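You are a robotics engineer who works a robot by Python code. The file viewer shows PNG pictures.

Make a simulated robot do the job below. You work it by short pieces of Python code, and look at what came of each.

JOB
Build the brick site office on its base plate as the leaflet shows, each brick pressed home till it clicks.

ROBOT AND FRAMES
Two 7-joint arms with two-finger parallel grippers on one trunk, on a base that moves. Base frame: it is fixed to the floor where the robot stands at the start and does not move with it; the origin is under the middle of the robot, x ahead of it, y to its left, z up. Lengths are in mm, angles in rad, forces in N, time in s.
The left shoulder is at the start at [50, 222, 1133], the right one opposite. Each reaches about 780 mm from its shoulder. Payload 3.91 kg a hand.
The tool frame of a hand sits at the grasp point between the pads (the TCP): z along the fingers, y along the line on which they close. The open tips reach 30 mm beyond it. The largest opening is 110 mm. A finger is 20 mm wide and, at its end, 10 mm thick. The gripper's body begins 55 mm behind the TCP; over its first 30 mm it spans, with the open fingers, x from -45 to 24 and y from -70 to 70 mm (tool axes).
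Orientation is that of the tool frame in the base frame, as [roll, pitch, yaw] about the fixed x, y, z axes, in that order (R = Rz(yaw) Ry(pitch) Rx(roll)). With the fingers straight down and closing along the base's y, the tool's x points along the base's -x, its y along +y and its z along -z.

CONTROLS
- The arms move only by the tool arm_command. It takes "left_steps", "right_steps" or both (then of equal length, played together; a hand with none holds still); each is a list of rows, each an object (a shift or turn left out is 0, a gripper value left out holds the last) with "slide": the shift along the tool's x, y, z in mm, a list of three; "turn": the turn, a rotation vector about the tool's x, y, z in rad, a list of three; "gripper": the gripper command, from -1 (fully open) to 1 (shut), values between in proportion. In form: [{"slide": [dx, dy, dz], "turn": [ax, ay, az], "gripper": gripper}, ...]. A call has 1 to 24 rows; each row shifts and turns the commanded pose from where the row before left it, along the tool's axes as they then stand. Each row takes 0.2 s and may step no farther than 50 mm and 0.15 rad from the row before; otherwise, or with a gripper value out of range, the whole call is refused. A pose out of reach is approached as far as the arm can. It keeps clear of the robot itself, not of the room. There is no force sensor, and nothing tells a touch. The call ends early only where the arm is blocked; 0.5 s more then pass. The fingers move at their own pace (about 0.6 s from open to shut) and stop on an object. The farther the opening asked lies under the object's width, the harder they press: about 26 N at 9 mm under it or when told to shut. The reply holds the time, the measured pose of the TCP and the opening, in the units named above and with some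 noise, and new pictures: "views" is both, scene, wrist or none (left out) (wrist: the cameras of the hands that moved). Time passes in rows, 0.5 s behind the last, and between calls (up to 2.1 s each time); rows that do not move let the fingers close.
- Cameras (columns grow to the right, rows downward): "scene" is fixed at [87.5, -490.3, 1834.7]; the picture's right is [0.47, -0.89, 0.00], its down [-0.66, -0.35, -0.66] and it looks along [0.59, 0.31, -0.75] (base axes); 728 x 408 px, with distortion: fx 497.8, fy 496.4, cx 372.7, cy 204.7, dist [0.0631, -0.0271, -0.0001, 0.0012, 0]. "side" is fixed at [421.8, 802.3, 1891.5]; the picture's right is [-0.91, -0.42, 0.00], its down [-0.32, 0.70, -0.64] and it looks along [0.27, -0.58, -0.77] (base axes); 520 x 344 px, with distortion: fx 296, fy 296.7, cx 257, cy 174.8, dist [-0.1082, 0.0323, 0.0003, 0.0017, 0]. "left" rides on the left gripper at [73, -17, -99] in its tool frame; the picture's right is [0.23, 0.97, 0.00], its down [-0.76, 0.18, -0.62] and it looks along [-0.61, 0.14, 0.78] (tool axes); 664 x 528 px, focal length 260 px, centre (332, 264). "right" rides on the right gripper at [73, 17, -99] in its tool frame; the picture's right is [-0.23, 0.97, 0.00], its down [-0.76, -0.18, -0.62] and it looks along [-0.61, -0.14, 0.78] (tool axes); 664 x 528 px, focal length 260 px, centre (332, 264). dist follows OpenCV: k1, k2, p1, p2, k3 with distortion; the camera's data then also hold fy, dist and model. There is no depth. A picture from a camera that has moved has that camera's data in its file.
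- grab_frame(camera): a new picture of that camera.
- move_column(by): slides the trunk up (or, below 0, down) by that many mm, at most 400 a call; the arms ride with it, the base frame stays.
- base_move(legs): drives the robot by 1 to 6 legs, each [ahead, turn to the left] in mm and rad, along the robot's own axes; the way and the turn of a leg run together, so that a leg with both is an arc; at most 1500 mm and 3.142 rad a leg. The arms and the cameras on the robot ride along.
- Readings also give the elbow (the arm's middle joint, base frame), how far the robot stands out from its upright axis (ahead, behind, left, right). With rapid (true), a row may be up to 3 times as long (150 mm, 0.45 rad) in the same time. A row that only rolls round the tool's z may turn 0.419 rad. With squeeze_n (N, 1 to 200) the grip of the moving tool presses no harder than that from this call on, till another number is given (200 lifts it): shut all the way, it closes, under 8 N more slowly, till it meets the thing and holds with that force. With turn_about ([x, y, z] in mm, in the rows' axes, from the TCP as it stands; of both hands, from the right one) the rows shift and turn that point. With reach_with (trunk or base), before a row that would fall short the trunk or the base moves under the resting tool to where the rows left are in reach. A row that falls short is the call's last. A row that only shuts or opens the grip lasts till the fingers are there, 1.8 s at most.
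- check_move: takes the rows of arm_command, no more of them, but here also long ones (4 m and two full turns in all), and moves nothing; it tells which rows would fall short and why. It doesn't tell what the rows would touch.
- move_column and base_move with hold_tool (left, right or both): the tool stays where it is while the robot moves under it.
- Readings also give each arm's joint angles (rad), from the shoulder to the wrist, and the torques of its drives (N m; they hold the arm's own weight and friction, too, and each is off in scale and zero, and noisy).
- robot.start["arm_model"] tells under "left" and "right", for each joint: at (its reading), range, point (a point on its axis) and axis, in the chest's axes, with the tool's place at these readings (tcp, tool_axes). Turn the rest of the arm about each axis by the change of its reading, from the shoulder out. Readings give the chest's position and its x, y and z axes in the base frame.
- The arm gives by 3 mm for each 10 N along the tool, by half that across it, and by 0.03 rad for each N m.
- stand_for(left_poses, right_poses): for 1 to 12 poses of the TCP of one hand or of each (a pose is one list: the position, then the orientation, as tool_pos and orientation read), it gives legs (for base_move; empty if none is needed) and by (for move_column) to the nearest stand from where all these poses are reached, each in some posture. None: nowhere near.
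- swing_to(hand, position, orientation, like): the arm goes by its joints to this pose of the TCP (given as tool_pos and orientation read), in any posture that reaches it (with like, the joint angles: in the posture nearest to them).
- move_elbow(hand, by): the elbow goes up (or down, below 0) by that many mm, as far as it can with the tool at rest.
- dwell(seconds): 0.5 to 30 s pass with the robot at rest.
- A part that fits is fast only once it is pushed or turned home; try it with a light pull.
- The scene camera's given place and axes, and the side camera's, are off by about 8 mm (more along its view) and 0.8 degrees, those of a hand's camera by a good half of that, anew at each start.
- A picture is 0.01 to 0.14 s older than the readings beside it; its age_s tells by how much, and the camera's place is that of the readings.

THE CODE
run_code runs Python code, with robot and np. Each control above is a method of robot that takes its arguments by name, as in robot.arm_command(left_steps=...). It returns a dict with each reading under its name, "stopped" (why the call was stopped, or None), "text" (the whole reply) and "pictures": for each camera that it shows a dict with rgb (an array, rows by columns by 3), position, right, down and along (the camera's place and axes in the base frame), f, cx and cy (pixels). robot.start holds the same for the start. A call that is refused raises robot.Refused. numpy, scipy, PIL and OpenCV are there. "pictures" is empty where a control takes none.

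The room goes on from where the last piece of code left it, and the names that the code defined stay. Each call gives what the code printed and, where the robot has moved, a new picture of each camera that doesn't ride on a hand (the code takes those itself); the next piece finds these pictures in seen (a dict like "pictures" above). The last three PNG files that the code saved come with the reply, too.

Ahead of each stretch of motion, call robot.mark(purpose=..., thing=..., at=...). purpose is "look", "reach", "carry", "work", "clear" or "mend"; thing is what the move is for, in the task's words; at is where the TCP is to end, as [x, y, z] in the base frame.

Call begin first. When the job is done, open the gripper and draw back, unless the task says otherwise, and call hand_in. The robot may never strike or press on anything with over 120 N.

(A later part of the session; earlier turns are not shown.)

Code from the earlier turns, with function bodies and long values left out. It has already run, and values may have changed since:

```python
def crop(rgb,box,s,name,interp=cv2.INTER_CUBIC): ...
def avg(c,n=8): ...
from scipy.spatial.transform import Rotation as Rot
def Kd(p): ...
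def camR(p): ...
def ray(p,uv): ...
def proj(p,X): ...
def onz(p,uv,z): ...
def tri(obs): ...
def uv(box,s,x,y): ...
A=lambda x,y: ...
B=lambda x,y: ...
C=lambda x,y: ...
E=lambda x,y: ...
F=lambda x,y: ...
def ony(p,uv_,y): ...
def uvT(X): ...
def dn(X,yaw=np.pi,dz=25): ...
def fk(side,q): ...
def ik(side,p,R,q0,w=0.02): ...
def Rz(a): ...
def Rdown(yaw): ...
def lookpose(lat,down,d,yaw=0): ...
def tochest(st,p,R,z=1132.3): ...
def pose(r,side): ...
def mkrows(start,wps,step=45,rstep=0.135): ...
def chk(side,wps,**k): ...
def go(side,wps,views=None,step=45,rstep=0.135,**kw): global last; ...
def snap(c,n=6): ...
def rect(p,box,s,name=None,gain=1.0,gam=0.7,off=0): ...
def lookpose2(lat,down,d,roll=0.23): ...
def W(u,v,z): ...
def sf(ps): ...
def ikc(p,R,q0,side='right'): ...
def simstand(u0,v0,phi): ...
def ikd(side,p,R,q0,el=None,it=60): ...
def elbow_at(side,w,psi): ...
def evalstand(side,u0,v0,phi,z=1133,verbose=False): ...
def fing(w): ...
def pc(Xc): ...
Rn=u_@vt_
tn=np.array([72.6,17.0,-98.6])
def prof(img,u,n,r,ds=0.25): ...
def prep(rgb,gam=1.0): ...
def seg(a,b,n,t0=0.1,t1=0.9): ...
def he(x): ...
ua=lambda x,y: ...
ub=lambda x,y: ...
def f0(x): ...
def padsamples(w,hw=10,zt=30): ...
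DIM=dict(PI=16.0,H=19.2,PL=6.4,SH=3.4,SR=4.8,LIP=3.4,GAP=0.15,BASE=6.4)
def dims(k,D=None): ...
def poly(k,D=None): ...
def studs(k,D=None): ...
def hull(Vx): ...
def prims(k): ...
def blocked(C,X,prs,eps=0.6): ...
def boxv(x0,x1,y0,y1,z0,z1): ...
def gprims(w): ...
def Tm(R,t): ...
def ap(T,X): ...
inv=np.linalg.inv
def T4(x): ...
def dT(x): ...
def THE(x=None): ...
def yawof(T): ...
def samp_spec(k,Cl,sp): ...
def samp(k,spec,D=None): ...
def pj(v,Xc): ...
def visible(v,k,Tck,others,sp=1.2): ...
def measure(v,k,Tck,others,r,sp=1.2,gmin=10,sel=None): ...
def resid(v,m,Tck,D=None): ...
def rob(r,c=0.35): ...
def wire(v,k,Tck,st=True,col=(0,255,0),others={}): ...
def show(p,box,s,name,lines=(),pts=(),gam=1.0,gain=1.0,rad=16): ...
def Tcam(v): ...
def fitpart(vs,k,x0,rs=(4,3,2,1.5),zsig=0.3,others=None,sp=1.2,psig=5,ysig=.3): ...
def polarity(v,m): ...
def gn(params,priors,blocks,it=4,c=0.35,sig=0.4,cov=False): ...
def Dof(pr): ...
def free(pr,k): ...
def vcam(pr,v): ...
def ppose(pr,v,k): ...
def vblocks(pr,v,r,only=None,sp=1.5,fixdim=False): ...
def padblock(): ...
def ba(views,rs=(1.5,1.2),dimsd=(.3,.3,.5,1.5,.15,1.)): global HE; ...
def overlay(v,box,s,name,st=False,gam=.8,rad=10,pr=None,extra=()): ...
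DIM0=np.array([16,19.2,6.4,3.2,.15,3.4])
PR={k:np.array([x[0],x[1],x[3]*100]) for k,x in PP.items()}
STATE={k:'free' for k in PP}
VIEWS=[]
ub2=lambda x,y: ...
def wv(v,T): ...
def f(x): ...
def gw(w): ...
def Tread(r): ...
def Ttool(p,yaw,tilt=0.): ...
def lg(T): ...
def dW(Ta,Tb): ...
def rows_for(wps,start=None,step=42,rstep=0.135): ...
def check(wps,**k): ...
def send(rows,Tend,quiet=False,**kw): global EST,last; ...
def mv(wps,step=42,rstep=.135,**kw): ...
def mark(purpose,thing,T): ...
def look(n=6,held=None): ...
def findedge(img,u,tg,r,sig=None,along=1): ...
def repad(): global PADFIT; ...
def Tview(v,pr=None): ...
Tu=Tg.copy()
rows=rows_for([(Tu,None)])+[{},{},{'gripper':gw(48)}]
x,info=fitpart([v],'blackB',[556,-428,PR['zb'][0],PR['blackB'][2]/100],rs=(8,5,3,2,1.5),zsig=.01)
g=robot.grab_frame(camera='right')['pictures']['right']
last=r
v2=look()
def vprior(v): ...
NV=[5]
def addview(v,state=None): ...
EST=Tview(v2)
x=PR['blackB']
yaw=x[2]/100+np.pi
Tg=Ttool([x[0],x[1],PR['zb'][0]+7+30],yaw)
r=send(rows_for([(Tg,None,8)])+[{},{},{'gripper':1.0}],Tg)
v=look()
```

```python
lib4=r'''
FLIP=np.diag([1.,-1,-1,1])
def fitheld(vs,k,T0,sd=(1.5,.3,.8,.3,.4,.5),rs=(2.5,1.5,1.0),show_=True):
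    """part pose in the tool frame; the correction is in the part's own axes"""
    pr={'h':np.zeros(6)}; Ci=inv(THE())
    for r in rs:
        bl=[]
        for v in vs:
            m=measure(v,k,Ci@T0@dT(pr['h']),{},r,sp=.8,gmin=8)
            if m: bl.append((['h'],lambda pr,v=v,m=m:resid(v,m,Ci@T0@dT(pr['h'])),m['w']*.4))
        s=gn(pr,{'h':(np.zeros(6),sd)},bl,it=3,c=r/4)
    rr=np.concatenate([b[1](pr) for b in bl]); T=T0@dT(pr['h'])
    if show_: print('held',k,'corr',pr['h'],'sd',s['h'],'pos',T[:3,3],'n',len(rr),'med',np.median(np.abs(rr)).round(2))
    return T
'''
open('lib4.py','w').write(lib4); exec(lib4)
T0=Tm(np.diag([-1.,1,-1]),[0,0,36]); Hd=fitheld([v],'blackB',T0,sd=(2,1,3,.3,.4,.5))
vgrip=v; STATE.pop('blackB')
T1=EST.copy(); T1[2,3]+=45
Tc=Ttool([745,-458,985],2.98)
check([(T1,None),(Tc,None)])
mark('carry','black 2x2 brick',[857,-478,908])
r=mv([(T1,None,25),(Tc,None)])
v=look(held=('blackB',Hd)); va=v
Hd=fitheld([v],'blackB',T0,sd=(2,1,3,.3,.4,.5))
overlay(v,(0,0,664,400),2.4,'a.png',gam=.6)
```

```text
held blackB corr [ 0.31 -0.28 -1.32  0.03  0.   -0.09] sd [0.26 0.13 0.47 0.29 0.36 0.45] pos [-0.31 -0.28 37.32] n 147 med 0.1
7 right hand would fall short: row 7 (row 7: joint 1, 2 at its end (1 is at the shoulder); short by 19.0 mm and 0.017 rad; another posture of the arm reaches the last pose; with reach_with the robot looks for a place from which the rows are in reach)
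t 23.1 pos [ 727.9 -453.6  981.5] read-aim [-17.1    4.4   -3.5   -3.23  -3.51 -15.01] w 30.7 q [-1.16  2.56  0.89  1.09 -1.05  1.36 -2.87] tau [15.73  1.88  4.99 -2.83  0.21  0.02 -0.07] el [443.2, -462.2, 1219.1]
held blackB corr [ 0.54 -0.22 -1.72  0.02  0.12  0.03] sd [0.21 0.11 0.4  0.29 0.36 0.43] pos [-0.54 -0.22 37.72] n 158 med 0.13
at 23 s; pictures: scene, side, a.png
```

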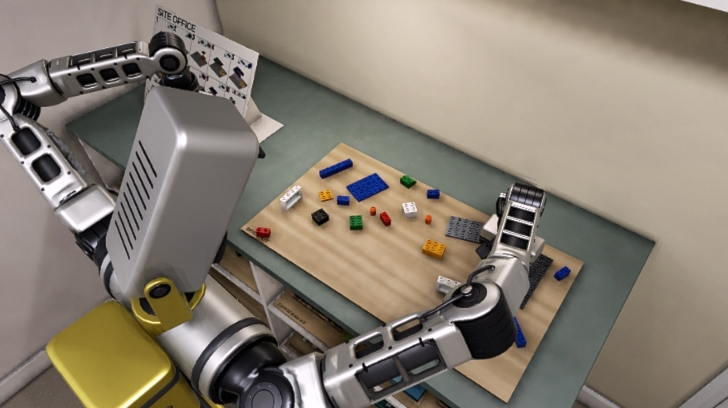

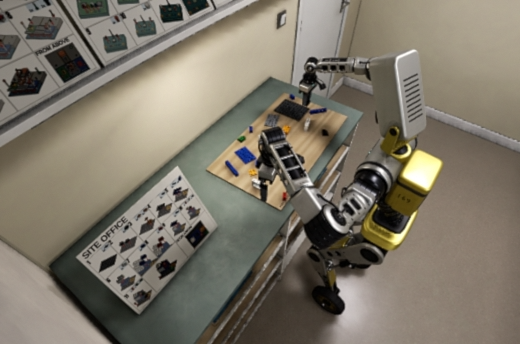

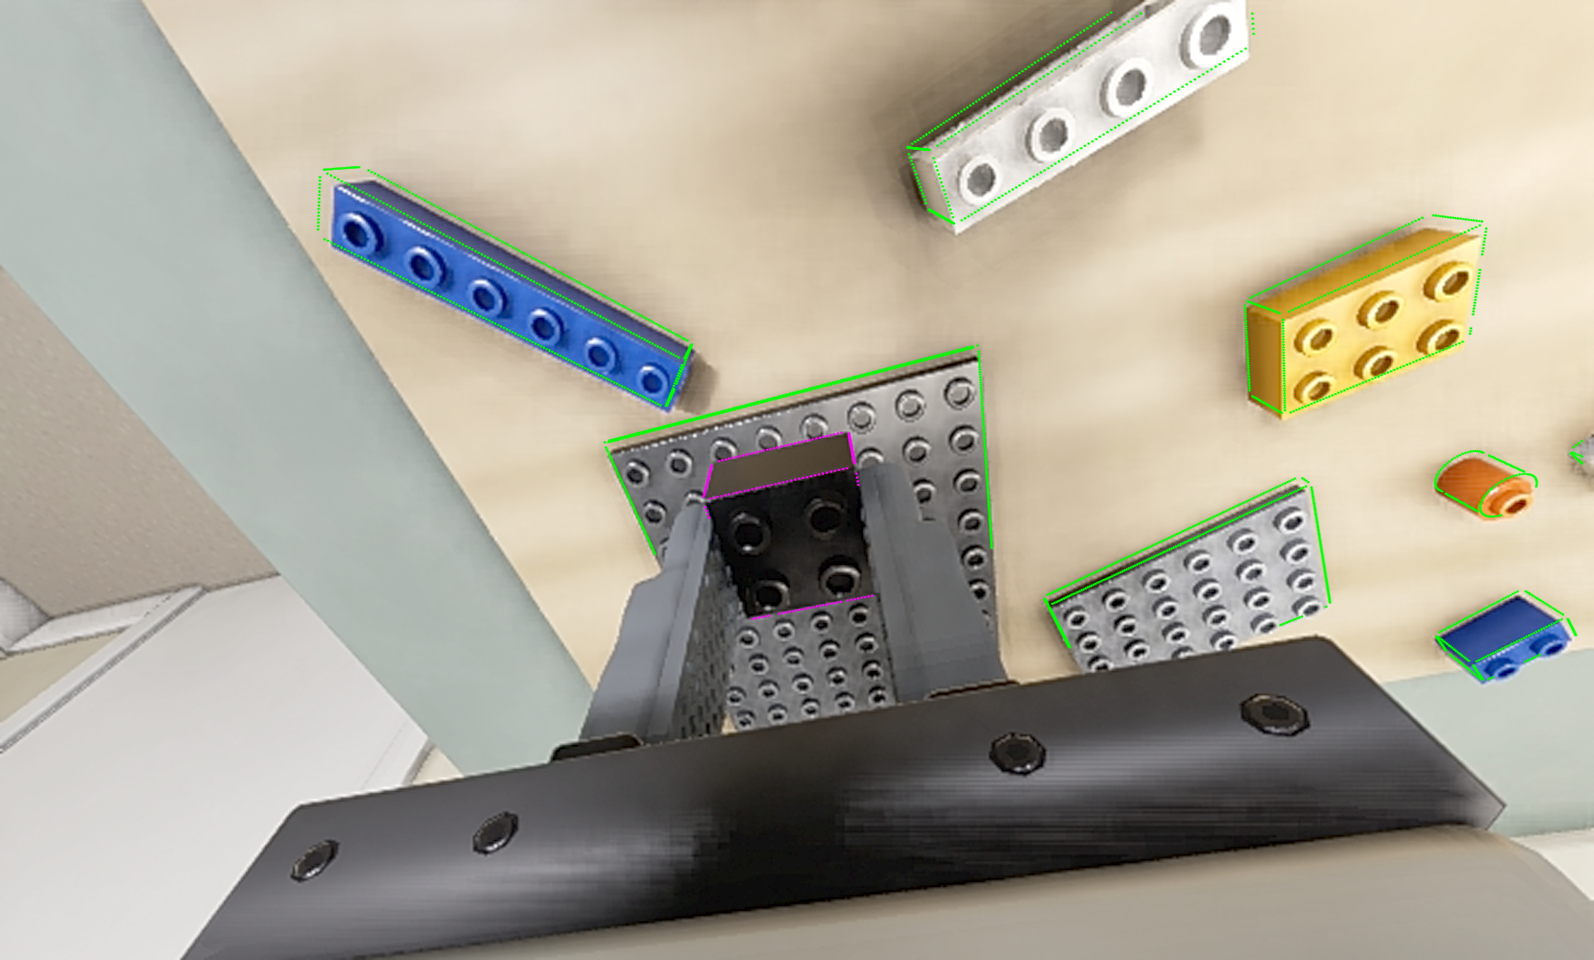

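```python
print(last['text'])
print(lg(inv(Tm(Rn,tn))@va['mount']))
DIM0[5]=6.4; PR['dim'][5]=6.4; DIM['LIP']=6.4
def coarse(v,rs=(8,6,4,2.5,1.5),only=None,sd=(3,3,3,.5,.5,.5)):
    for r in rs:
        bl=vblocks(PR,v,r,only=only,fixdim=True); s=gn(PR,{'v'+v['id']:(np.zeros(6),sd)},bl,it=3,c=r/4)
    rr=np.concatenate([b[1](PR) for b in bl]); print('view',v['id'],PR['v'+v['id']],'sd',s['v'+v['id']],len(rr),np.median(np.abs(rr)).round(2))
coarse(va)
bl=ba(VIEWS,rs=(2.5,1.5,1.2),dimsd=(.03,.1,.1,.5,.1,.5))
overlay(va,(100,0,664,320),2.8,'a.png',gam=.8)
overlay(va,(240,135,430,250),8,'b.png',gam=.8,st=True)
for w_ in VIEWS[2:]: print(w_['id'],'cam-implied delta',lg(w_['mount']@inv(Tm(Rn,tn))),'BA',PR['v'+w_['id']]*[1,1,1,10,10,10])
```

```text
clock: 23.1
left_tool_pos: [640.6, 232.0, 1128.7]
left_orientation: [-3.139, 0.003, -3.085]
left_width: 109.8
left_joint angles: [0.068, 2.091, 0.3, 2.004, 2.196, -1.649, 0.826]
left_joint torques: [5.49, 6.24, 7.11, -4.09, 0.06, -0.01, -0.09]
left_elbow: [421.3, 417.4, 1281.2]
right_tool_pos: [727.9, -453.6, 981.5]
right_orientation: [-3.139, 0.004, 2.965]
right_width: 30.7
right_joint angles: [-1.155, 2.562, 0.887, 1.093, -1.054, 1.361, -2.873]
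right_joint torques: [15.73, 1.88, 4.99, -2.83, 0.21, 0.02, -0.07]
right_elbow: [443.2, -462.2, 1219.1]
right hand out of reach, approached as far as the arm can: row 7 (row 7: joint 1, 2 at its end (1 is at the shoulder); short by 19.0 mm and 0.017 rad)
right joints allow a turn about the tool's z of: [5.76, 0.0]
trunk travel left (down, up): [-372.0, 110.0]
robot x, y, heading: [248.9, -27.7, -0.24]
stands out: [611.0, 293.0, 551.0, 443.0]
chest position: [250.1, -30.5, 1128.9]
chest axes: [[0.9704, -0.2416, 0.0002], [0.2416, 0.9704, -0.0001], [-0.0001, 0.0001, 1.0]]
[-0.91  0.55 -0.37  1.19  0.24 -2.95]
view 6 [ 2.04 -1.16 -0.25 -0.5   0.57 -0.07] sd [0.12 0.12 0.15 0.09 0.1  0.03] 1221 0.29
he [-5.04 -1.29 -0.03 -0.09  0.2   0.49] +- [0.18 0.3  0.25 0.16 0.19 0.16]
hw [9.73] +- [0.06]
zb [867.22] +- [0.67]
bias [-0.01] +- [0.04]
sbias [-0.25] +- [0.06]
dim [16.03 19.03  6.31  0.61  0.21  7.41] +- [0.03 0.07 0.08 0.18 0.03 0.15]
view 0 [ 4.81 12.57  0.35  0.24 -0.54  0.37] 2275 0.15
view 1 [-0.26  0.15  0.22 -0.03 -0.1  -0.03] 1370 0.11
view 2 [-0.83  0.24 -0.24 -0.06  0.03 -0.02] 296 0.17
view 4 [-0.01  0.21  1.02 -0.    0.05  0.01] 293 0.1
view 5 [ 0.09 -0.11 -0.14  0.   -0.01 -0.04] 118 0.08
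view 6 [ 1.11 -0.29 -1.1   0.03  0.06  0.07] 1215 0.12
2 cam-implied delta [-1.1  -0.39 -0.11 -0.78 -0.89 -0.21] BA [-0.83  0.24 -0.24 -0.58  0.28 -0.21]
4 cam-implied delta [ 1.02 -0.14  1.64  0.69  3.4  -1.71] BA [-0.01  0.21  1.02 -0.02  0.54  0.14]
5 cam-implied delta [ 0.22 -0.48 -0.7   0.74 -1.93  0.72] BA [ 0.09 -0.11 -0.14  0.03 -0.08 -0.39]
6 cam-implied delta [ 0.12 -0.88 -0.54  1.34  1.54 -2.46] BA [ 1.11 -0.29 -1.1   0.32  0.55  0.74]
at 23 s; pictures: a.png, b.png
```

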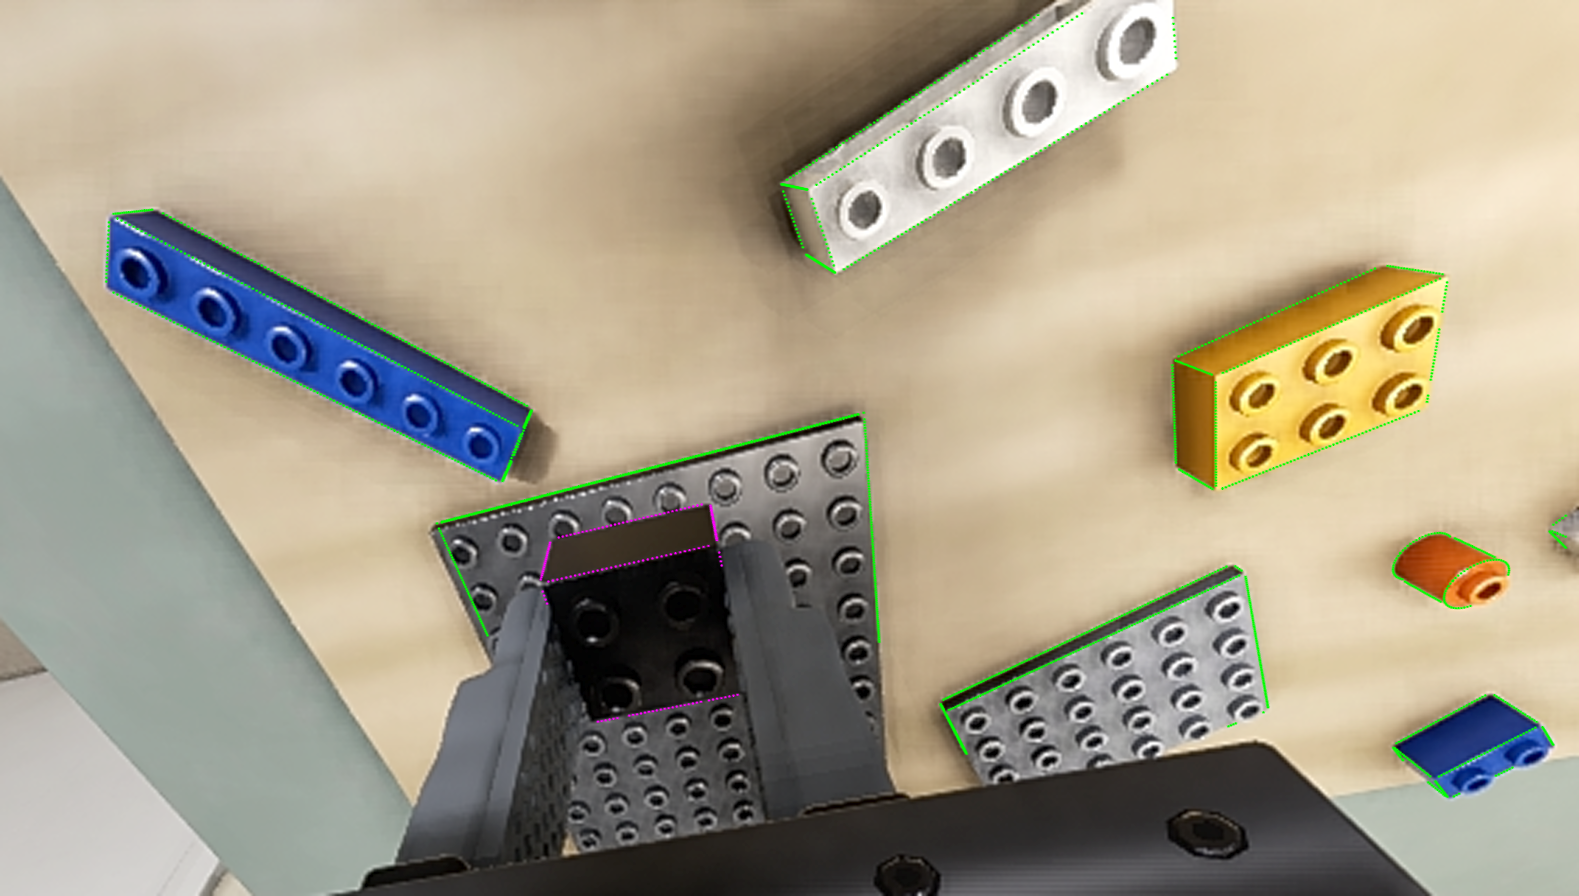

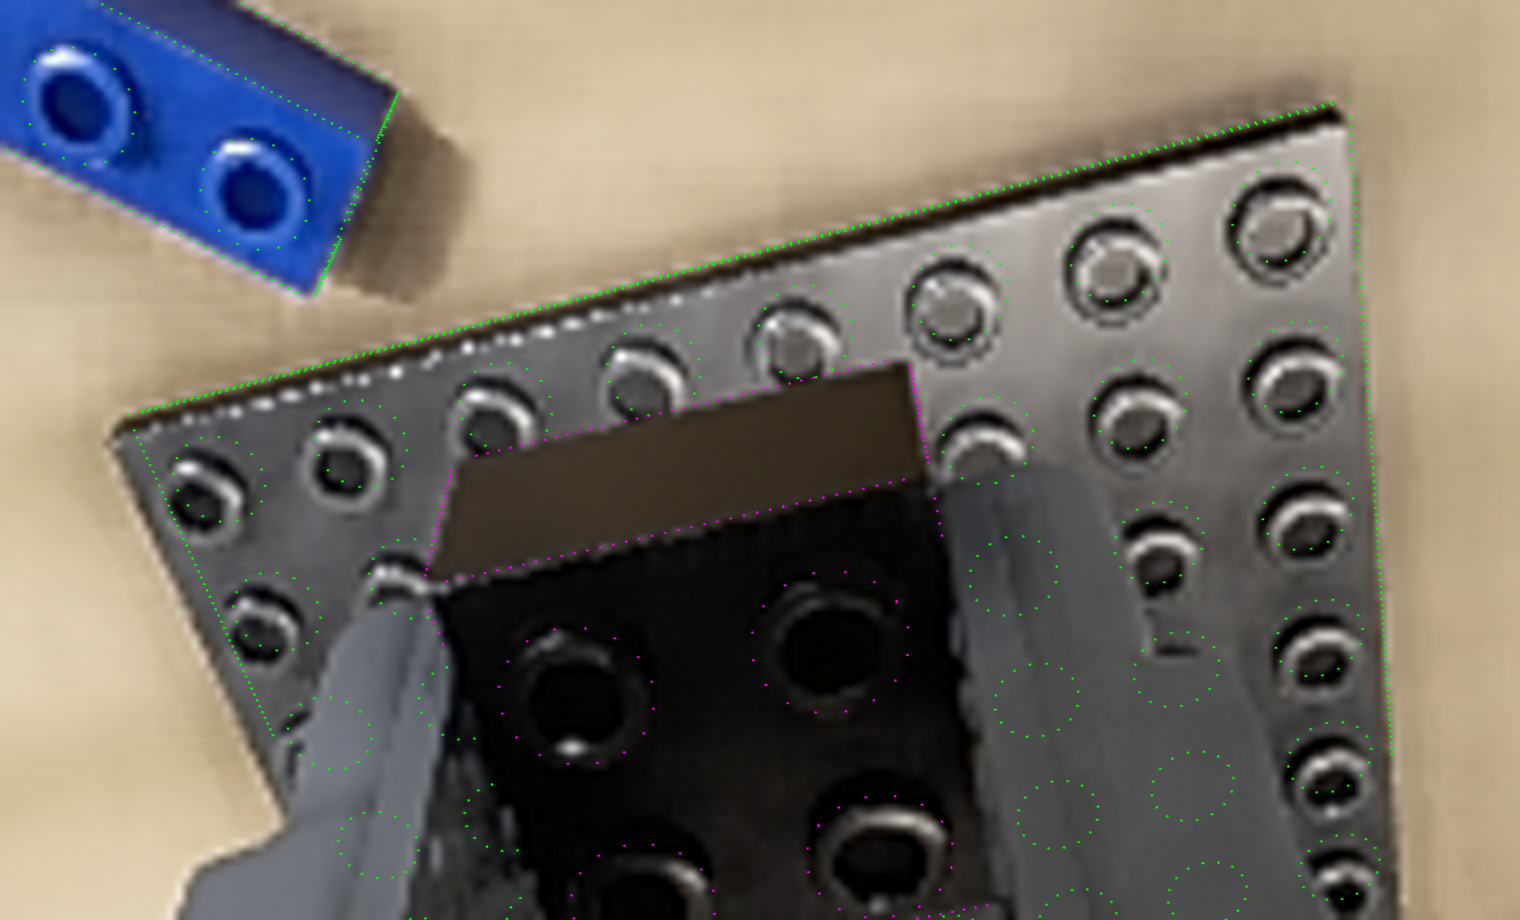

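```python
DIM0[3]=6.4; PR['dim'][3]=6.4; DIM['BASE']=6.4; DIM0[5]=7.0
def avgT(v):
    d=lg(v['mount']@inv(Tm(Rn,tn)))/2; return Tread(v['r'])@dT(np.r_[d[:3],d[3:]/10])
for w_ in VIEWS[2:]:
    Told=Tview(w_); w_['Tt']=avgT(w_); d=lg(inv(w_['Tt'])@Told); PR['v'+w_['id']]=np.r_[d[:3],d[3:]/10]
def look(n=6,held=None):
    v=snap('right',n); v['w']=last['right_width']; v['est']=EST.copy(); v['r']=last
    v['mount']=inv(Tread(last))@Tm(camR(v),v['position']); v['Tt']=avgT(v); v['img']=prep(v['rgb'])
    if held: v['held']=held
    return addview(v)
def vprior(v): return (np.zeros(6),[.6,.6,.6,.15,.15,.15]) if 'Tt' in v else (np.zeros(6),[8,8,12,1.4,1.4,1.4])
va['Tt0']=va['Tt']
vv=dict(va,Tt=Tview(va)); x,info=fitpart([vv],'base',[PR['base'][0]+1,PR['base'][1]-1,PR['zb'][0],PR['base'][2]/100],rs=(2.5,1.5,1.2),zsig=.01); print(x,info,PR['base'])
PR['base']=np.array([x[0],x[1],x[3]*100])
bl=ba(VIEWS,rs=(1.5,1.2,1.0),dimsd=(.03,.1,.1,.1,.1,.5)); print(PR['base'])
overlay(va,(240,135,430,310),7,'b.png',gam=.8,st=True)
```

```text
[ 805.85 -470.55  867.22    2.98] {'n': 306, 'med': 0.13, 'inl': 0.98, 'sd': array([0.03, 0.05, 0.01, 0.  ])} [ 805.92 -469.35  298.1 ]
he [-4.99 -1.24  0.02 -0.15  0.18  0.51] +- [0.16 0.26 0.25 0.14 0.16 0.15]
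hw [9.74] +- [0.06]
zb [866.84] +- [0.51]
bias [-0.02] +- [0.04]
sbias [-0.23] +- [0.06]
dim [16.02 19.05  6.32  6.43  0.19  7.46] +- [0.02 0.07 0.08 0.09 0.03 0.15]
view 0 [ 2.36 10.03 -2.18  0.04 -0.34  0.34] 2289 0.13
view 1 [ 0.    0.01 -0.14  0.01 -0.07 -0.05] 1372 0.09
view 2 [-0.15  0.19 -0.01 -0.03  0.02 -0.03] 296 0.17
view 4 [-0.55  0.04  0.32 -0.    0.01  0.04] 294 0.09
view 5 [ 0.09 -0.1   0.33  0.02  0.   -0.02] 120 0.06
view 6 [ 0.6  -0.01 -0.56 -0.03  0.04  0.07] 1233 0.11
[ 806.29 -470.74  298.01]
at 23 s; pictures: b.png
```

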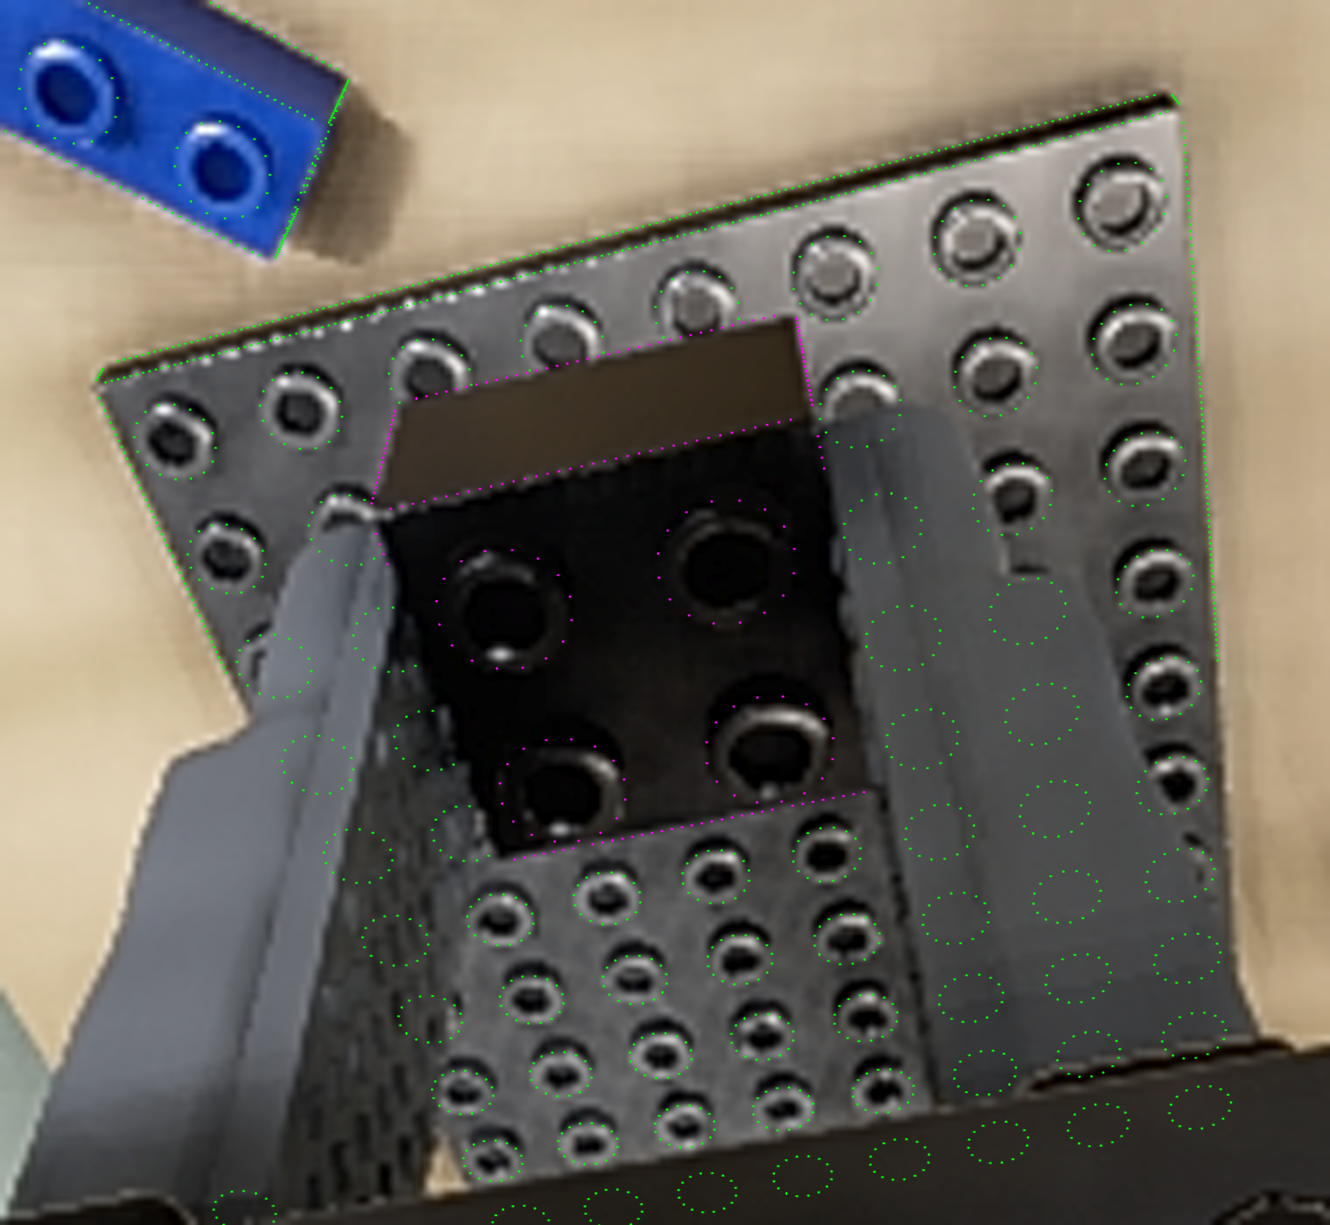

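```python
mark('carry','black 2x2 brick',[870,-481,910])
r=robot.base_move(legs=[[0,0.80]],hold_tool='right'); last=r
print(r['text'])
```

```text
clock: 30.1
left_tool_pos: [337.7, 430.8, 1127.9]
left_orientation: [3.138, 0.004, -2.281]
left_width: 109.8
left_joint angles: [0.07, 2.094, 0.298, 2.007, 2.194, -1.649, 0.834]
left_joint torques: [5.77, 6.1, 7.19, -4.19, 0.08, 0.02, -0.09]
left_elbow: [50.8, 407.3, 1283.9]
right_tool_pos: [726.3, -457.2, 981.1]
right_orientation: [-3.139, -0.003, 2.963]
right_width: 30.7
right_joint angles: [-0.956, 1.066, 1.436, 1.714, -1.815, 2.014, -2.806]
right_joint torques: [0.64, 6.78, 5.3, 1.19, 0.11, 0.0, 0.01]
right_elbow: [463.1, -478.7, 1053.3]
trunk travel left (down, up): [-370.0, 112.0]
robot x, y, heading: [251.4, -29.9, 0.549]
stands out: [363.0, 293.0, 551.0, 669.0]
chest position: [250.3, -30.6, 1128.4]
chest axes: [[0.8529, 0.5222, -0.0001], [-0.5222, 0.8529, 0.0], [0.0001, 0.0, 1.0]]
at 30 s; pictures: scene, side
```

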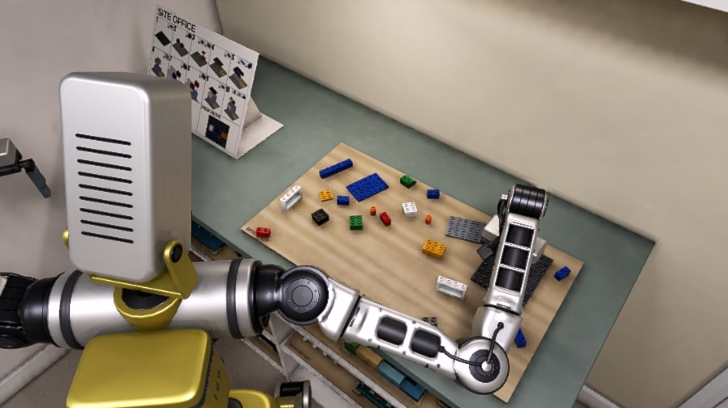

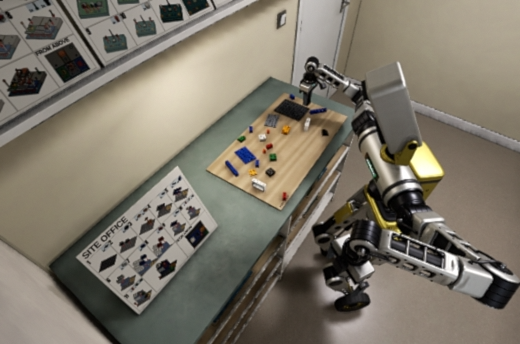

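```python
lib5=r'''
def seatT(s,pr=None): return ppose(pr or PR,{'state':{'k':s}},'k')
def up(T,h): T=T.copy(); T[2,3]+=h; return T
def safe(wps,step=42,rstep=.135,extra=(),**kw):
    rows=rows_for(wps,step=step,rstep=rstep)+list(extra)
    t=robot.check_move(right_steps=rows[:24])['text']
    if 'every row is in reach' not in t: raise RuntimeError(t)
    return send(rows,wps[-1][0],**kw)
def locate(v,rs=(5,3,2,1.2,1.0),sd=(1.5,1.5,1.5,.2,.2,.25),only=None,quiet=False):
    key='v'+v['id']
    for r in rs:
        bl=vblocks(PR,v,r,only=only,fixdim=True,sp=1.2); s=gn(PR,{key:(np.zeros(6),sd)},bl,it=3,c=r/4)
    rr=np.concatenate([b[1](PR) for b in bl])
    if not quiet: print('view',v['id'],PR[key],'sd',s[key],len(rr),'med',np.median(np.abs(rr)).round(2),{b[1].m['k']:(len(b[2]),float(np.median(np.abs(b[1](PR))).round(2))) for b in bl})
    return Tview(v)
def onplate(): return [k for k,s in STATE.items() if k=='base' or s!='free']
def relerr(Tt,Hd,s):
    """where the held part is, from its seat, in the plate's axes (i, j, up)"""
    Ts=seatT(s); Rb=free(PR,'base')[:3,:3]; Tb=Tt@Hd
    return np.r_[Rb.T@(Tb[:3,3]-Ts[:3,3]),Rb.T@Rot.from_matrix(Tb[:3,:3]@Ts[:3,:3].T).as_rotvec()*1000]
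'''
open('lib5.py','w').write(lib5); exec(lib5)
EST=Tread(last)
Hd=fitheld([vgrip,va],'blackB',Tm(np.diag([-1.,1,-1]),[0,0,37.5]),sd=(2,.4,.6,.3,.4,.5))
sB=(2,4,0,0,np.pi/2); Ts=seatT(sB)@inv(Hd); print(Ts)
mark('carry','black 2x2 brick',Ts)
r=safe([(up(Ts,40),None),(up(Ts,14),None,14)])
v=look(held=('blackB',Hd)); Tt=locate(v); print(relerr(Tt,Hd,sB))
overlay(v,(60,0,664,330),2.6,'a.png',gam=.7)
```

```text
held blackB corr [ 0.59 -0.24 -0.19  0.06  0.06  0.  ] sd [0.15 0.09 0.27 0.29 0.34 0.39] pos [-0.59 -0.24 37.69] n 307 med 0.14
[[   0.16    0.99   -0.    854.09]
 [   0.99   -0.16   -0.   -477.91]
 [  -0.     -0.     -1.    910.96]
 [   0.      0.      0.      1.  ]]
t 33.3 pos [ 853.1 -477.1  924.6] read-aim [-0.99  0.81 -0.36 -0.63 -1.08  1.76] w 30.7 q [-0.88  1.49  0.92  1.05 -1.64  1.58 -1.44] tau [ 5.12  8.92  5.52  0.06  0.13 -0.04 -0.06] el [565.8, -447.0, 1112.3]
view 7 [-0.11  1.2  -0.6  -0.11  0.07  0.19] sd [0.08 0.08 0.13 0.11 0.12 0.04] 691 med 0.23 {'grey': (44, 0.2), 'winB': (56, 0.53), 'blue6b': (163, 0.41), 'base': (428, 0.19)}
[-0.79 -1.3  14.94 -0.6   2.82 -0.27]
at 33 s; pictures: scene, side, a.png
```

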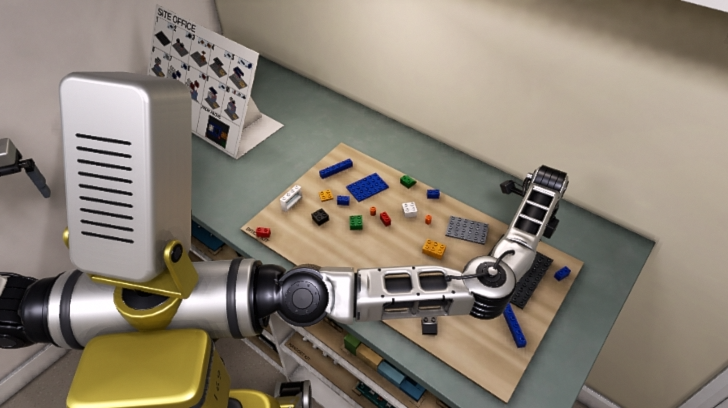

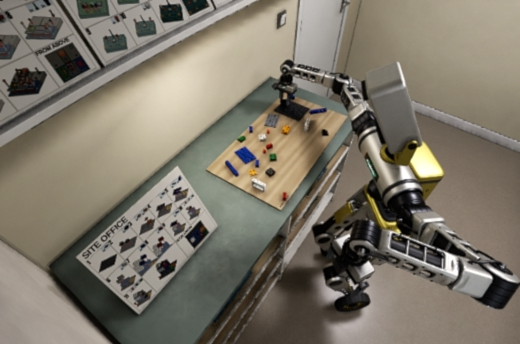

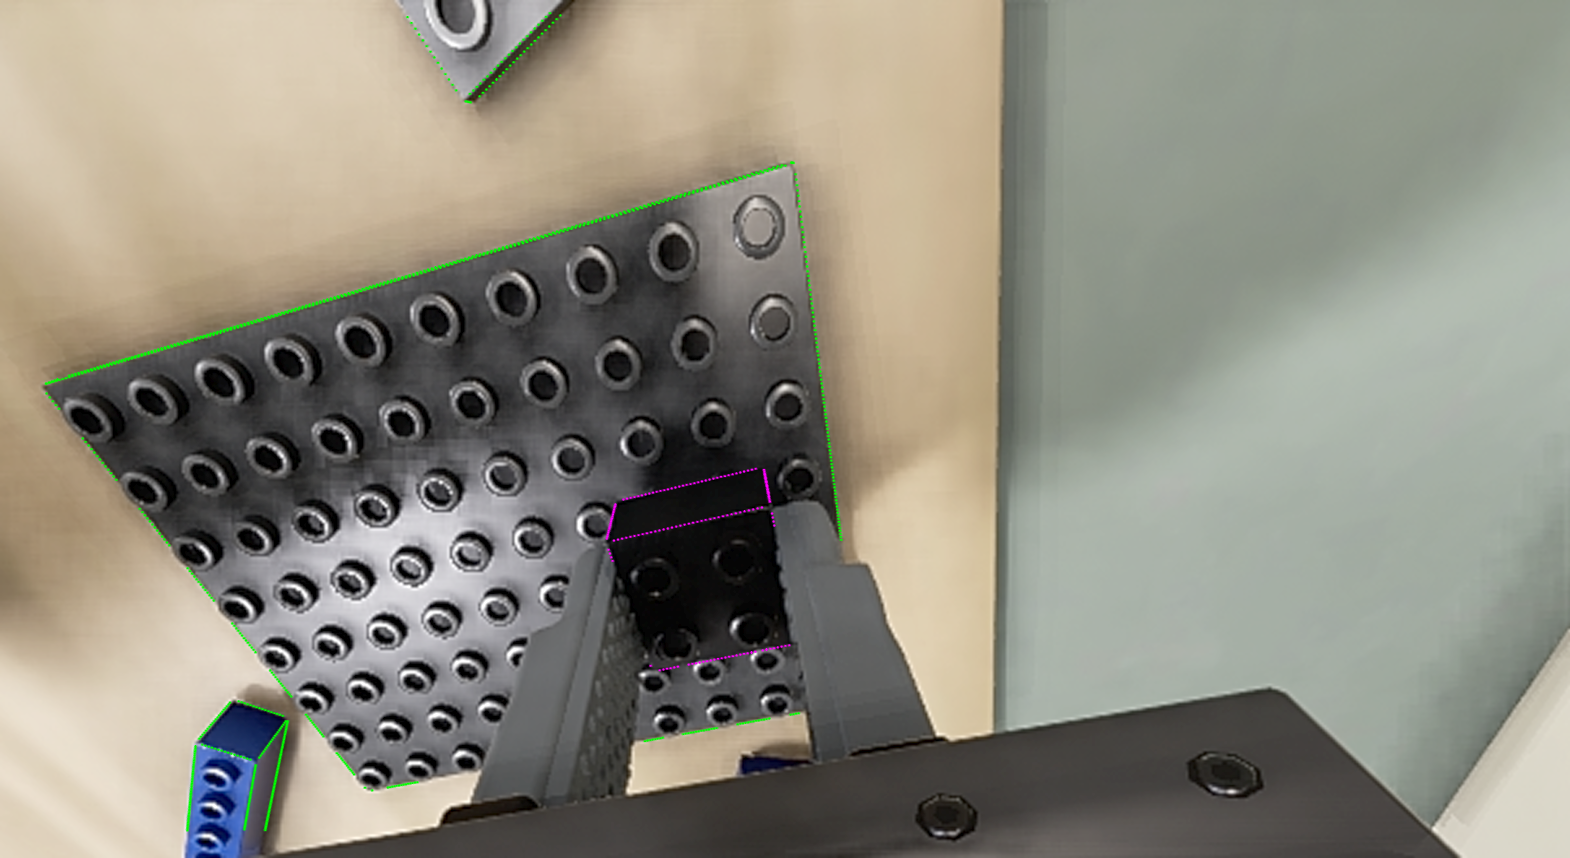

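```python
bl=ba(VIEWS,rs=(1.5,1.0),dimsd=(.03,.1,.1,.1,.1,.5)); print(PR['base'])
Hd=fitheld([vgrip,va],'blackB',Tm(np.diag([-1.,1,-1]),[0,0,37.5]),sd=(2,.4,.6,.3,.4,.5))
Tt=locate(v,rs=(1.2,1.0),only=onplate()); print(relerr(Tt,Hd,sB))
EST=Tt; Ts=seatT(sB)@inv(Hd)
r=safe([(up(Ts,6),None)])
v=look(held=('blackB',Hd)); Tt=locate(v,only=onplate()); print(relerr(Tt,Hd,sB))
overlay(v,(230,130,420,310),7,'a.png',gam=.5,st=True)
```

```text
he [-5.04 -1.22 -0.02 -0.1   0.16  0.52] +- [0.14 0.22 0.24 0.12 0.14 0.13]
hw [9.73] +- [0.06]
zb [866.99] +- [0.44]
bias [-0.02] +- [0.04]
sbias [-0.23] +- [0.06]
dim [16.01 19.08  6.33  6.36  0.21  7.46] +- [0.02 0.07 0.08 0.08 0.03 0.15]
view 0 [ 2.85 10.4  -1.    0.04 -0.38  0.34] 2271 0.13
view 1 [-0.08  0.04  0.    0.03 -0.06 -0.07] 1368 0.1
view 2 [-0.07  0.15  0.06 -0.03  0.03 -0.03] 296 0.17
view 4 [-0.46  0.03  0.39 -0.    0.01  0.03] 293 0.09
view 5 [ 0.19 -0.12  0.36  0.02  0.   -0.03] 120 0.07
view 6 [ 0.97  0.02 -0.45 -0.03  0.    0.02] 1229 0.1
view 7 [-0.03  0.58 -0.45 -0.04  0.02  0.09] 550 0.2
[ 805.77 -470.53  298.19]
held blackB corr [ 0.5  -0.21 -0.09  0.06  0.05 -0.01] sd [0.15 0.09 0.27 0.29 0.34 0.39] pos [-0.5  -0.21 37.59] n 307 med 0.14
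view 7 [-0.08  0.55 -0.49 -0.05  0.04  0.19] sd [0.08 0.11 0.16 0.14 0.13 0.05] 428 med 0.18 {'base': (428, 0.18)}
[-0.75 -1.2  14.85 -0.23  2.24 -2.3 ]
t 33.9 pos [ 851.3 -478.4  916.5] read-aim [-2.19 -0.71 -0.44 -0.04 -3.21  1.77] w 30.7 q [-0.88  1.48  0.9   1.06 -1.63  1.56 -1.45] tau [ 4.83  8.44  5.34  0.06  0.2  -0.16 -0.08] el [561.7, -449.1, 1111.2]
view 8 [ 0.63  1.23 -0.63  0.01  0.08  0.23] sd [0.07 0.1  0.15 0.14 0.13 0.05] 420 med 0.17 {'base': (420, 0.17)}
[ 0.84  0.09  6.58 -1.55  3.81 -0.76]
at 34 s; pictures: scene, side, a.png
```

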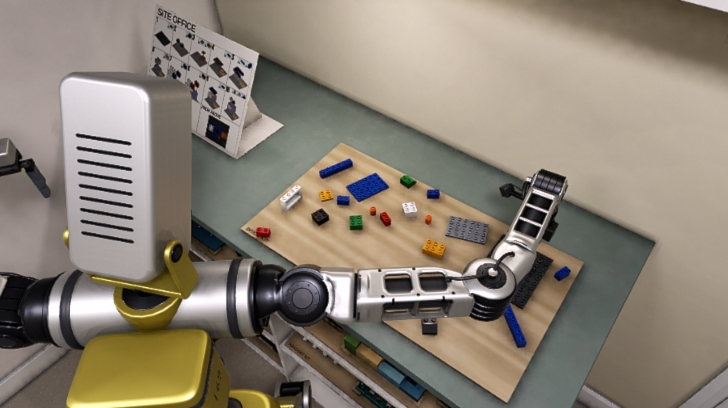

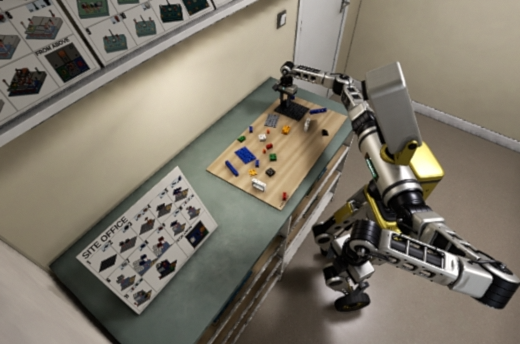

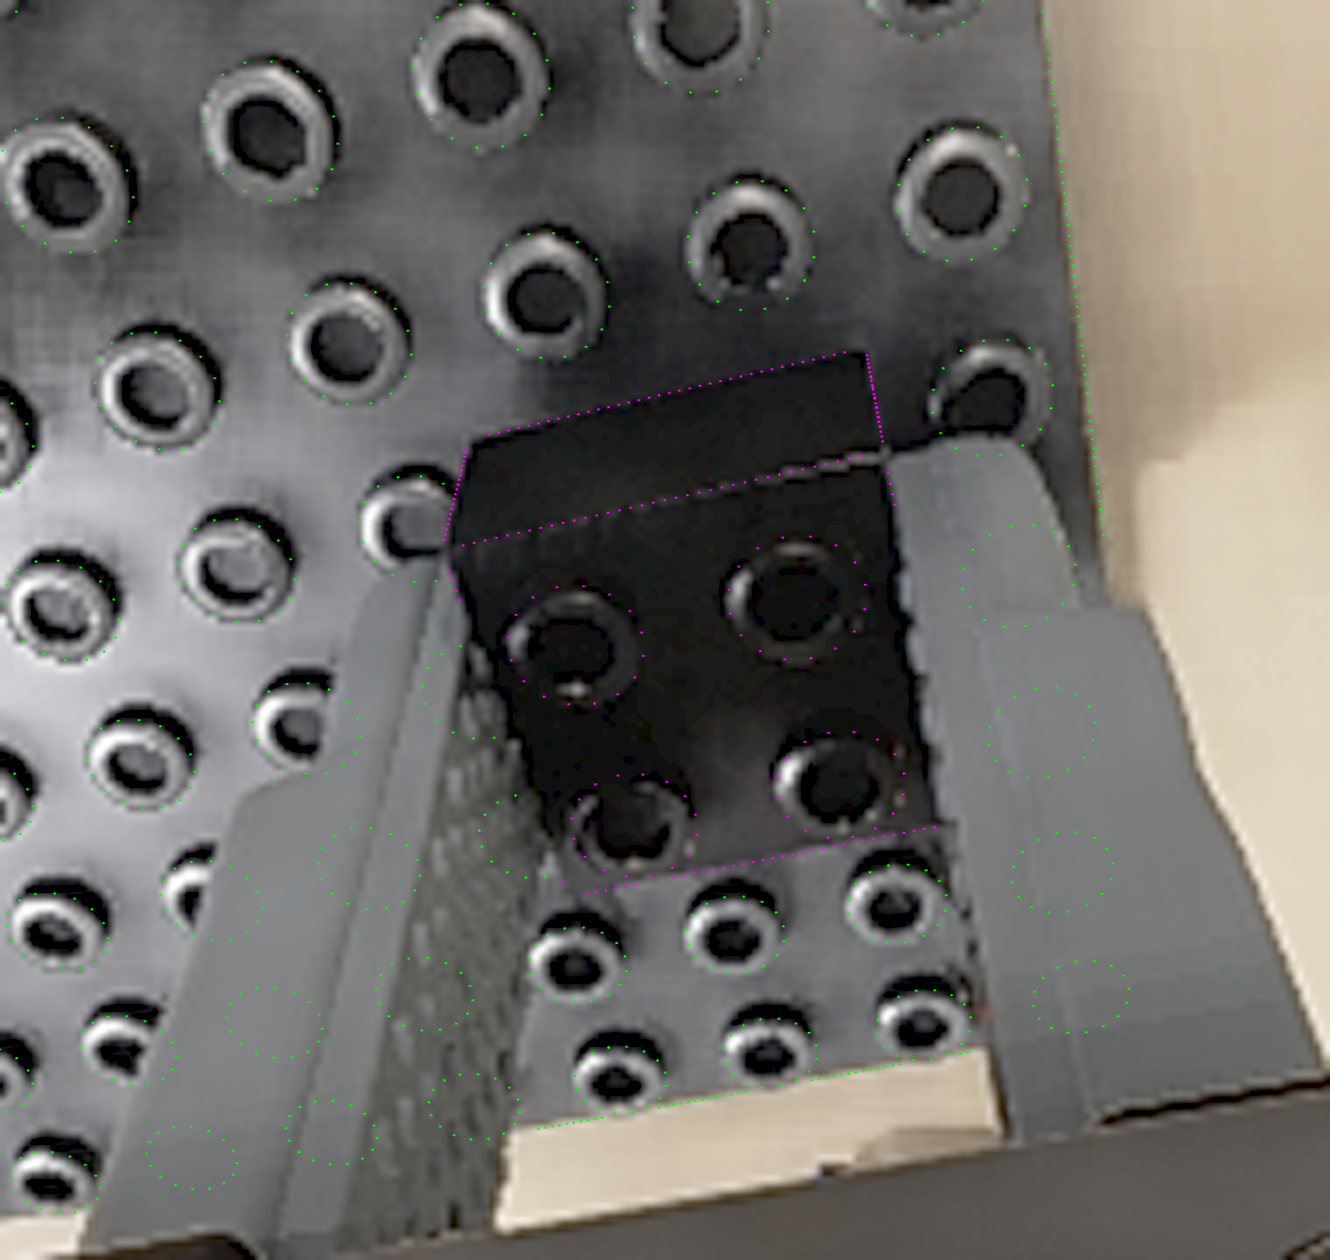

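```python
EST=Tt
r=safe([(up(Ts,3.8),None)])
v=look(held=('blackB',Hd)); Tt=locate(v,only=onplate()); print(relerr(Tt,Hd,sB))
```

```text
t 34.5 pos [ 853.7 -478.2  914.4] read-aim [ 0.21 -0.51 -0.34  4.01  9.49  1.78] w 30.7 q [-0.89  1.5   0.88  1.03 -1.6   1.54 -1.46] tau [ 5.26  8.14  5.37  0.15  0.04 -0.09 -0.02] el [566.7, -445.1, 1115.0]
view 9 [ 0.3   0.31 -0.26 -0.01  0.1   0.21] sd [0.07 0.1  0.15 0.14 0.13 0.05] 416 med 0.18 {'base': (416, 0.18)}
[-0.44 -0.15  4.04 -3.11 -9.04  0.03]
at 35 s; pictures: scene, side
```

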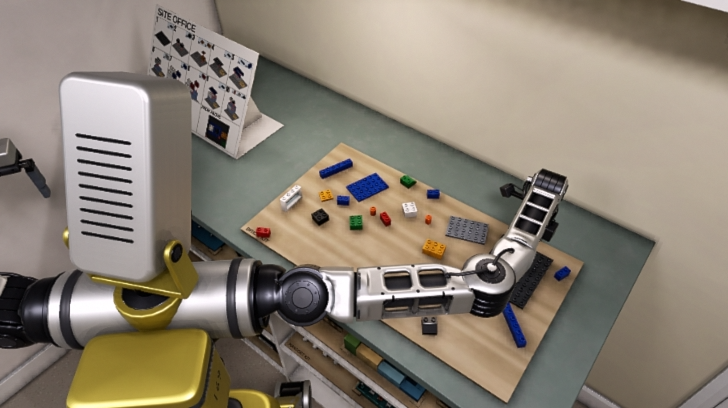

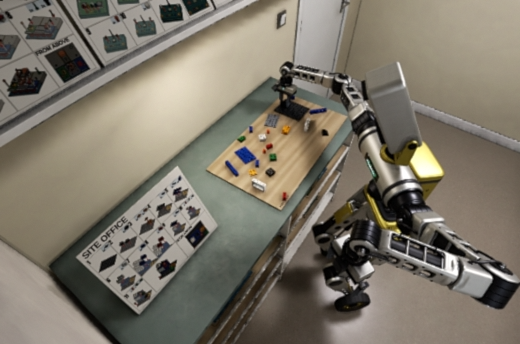

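```python
def blend(Ta,Tb,a,ar=None):
    d=dW(Tb,Ta); ar=a if ar is None else ar
    return Tm(Rot.from_rotvec(d[3:]/1000*ar).as_matrix()@Ta[:3,:3],Ta[:3,3]+a*d[:3])
EST=blend(EST,Tt,.8,.45)
mark('work','black 2x2 brick',Ts)
r=safe([(up(Ts,0),None,2)])
v=look(held=('blackB',Hd)); Tt=locate(v,only=onplate()); print(relerr(Tt,Hd,sB))
overlay(v,(230,130,420,310),7,'a.png',gam=.5,st=True)
```

```text
t 35.3 pos [ 852.3 -478.1  913.5] read-aim [-1.19 -0.41  2.56 -4.67 -0.45  1.77] w 30.7 q [-0.89  1.5   0.88  1.04 -1.61  1.54 -1.45] tau [ 2.91  7.38  3.16  0.41  0.57 -0.44 -0.02] el [567.2, -448.0, 1116.1]
view 10 [ 0.31  0.16 -1.28  0.04  0.05  0.16] sd [0.06 0.1  0.15 0.14 0.13 0.05] 415 med 0.2 {'base': (415, 0.2)}
[0.13 0.18 3.19 4.31 0.39 0.06]
at 35 s; pictures: scene, side, a.png
```

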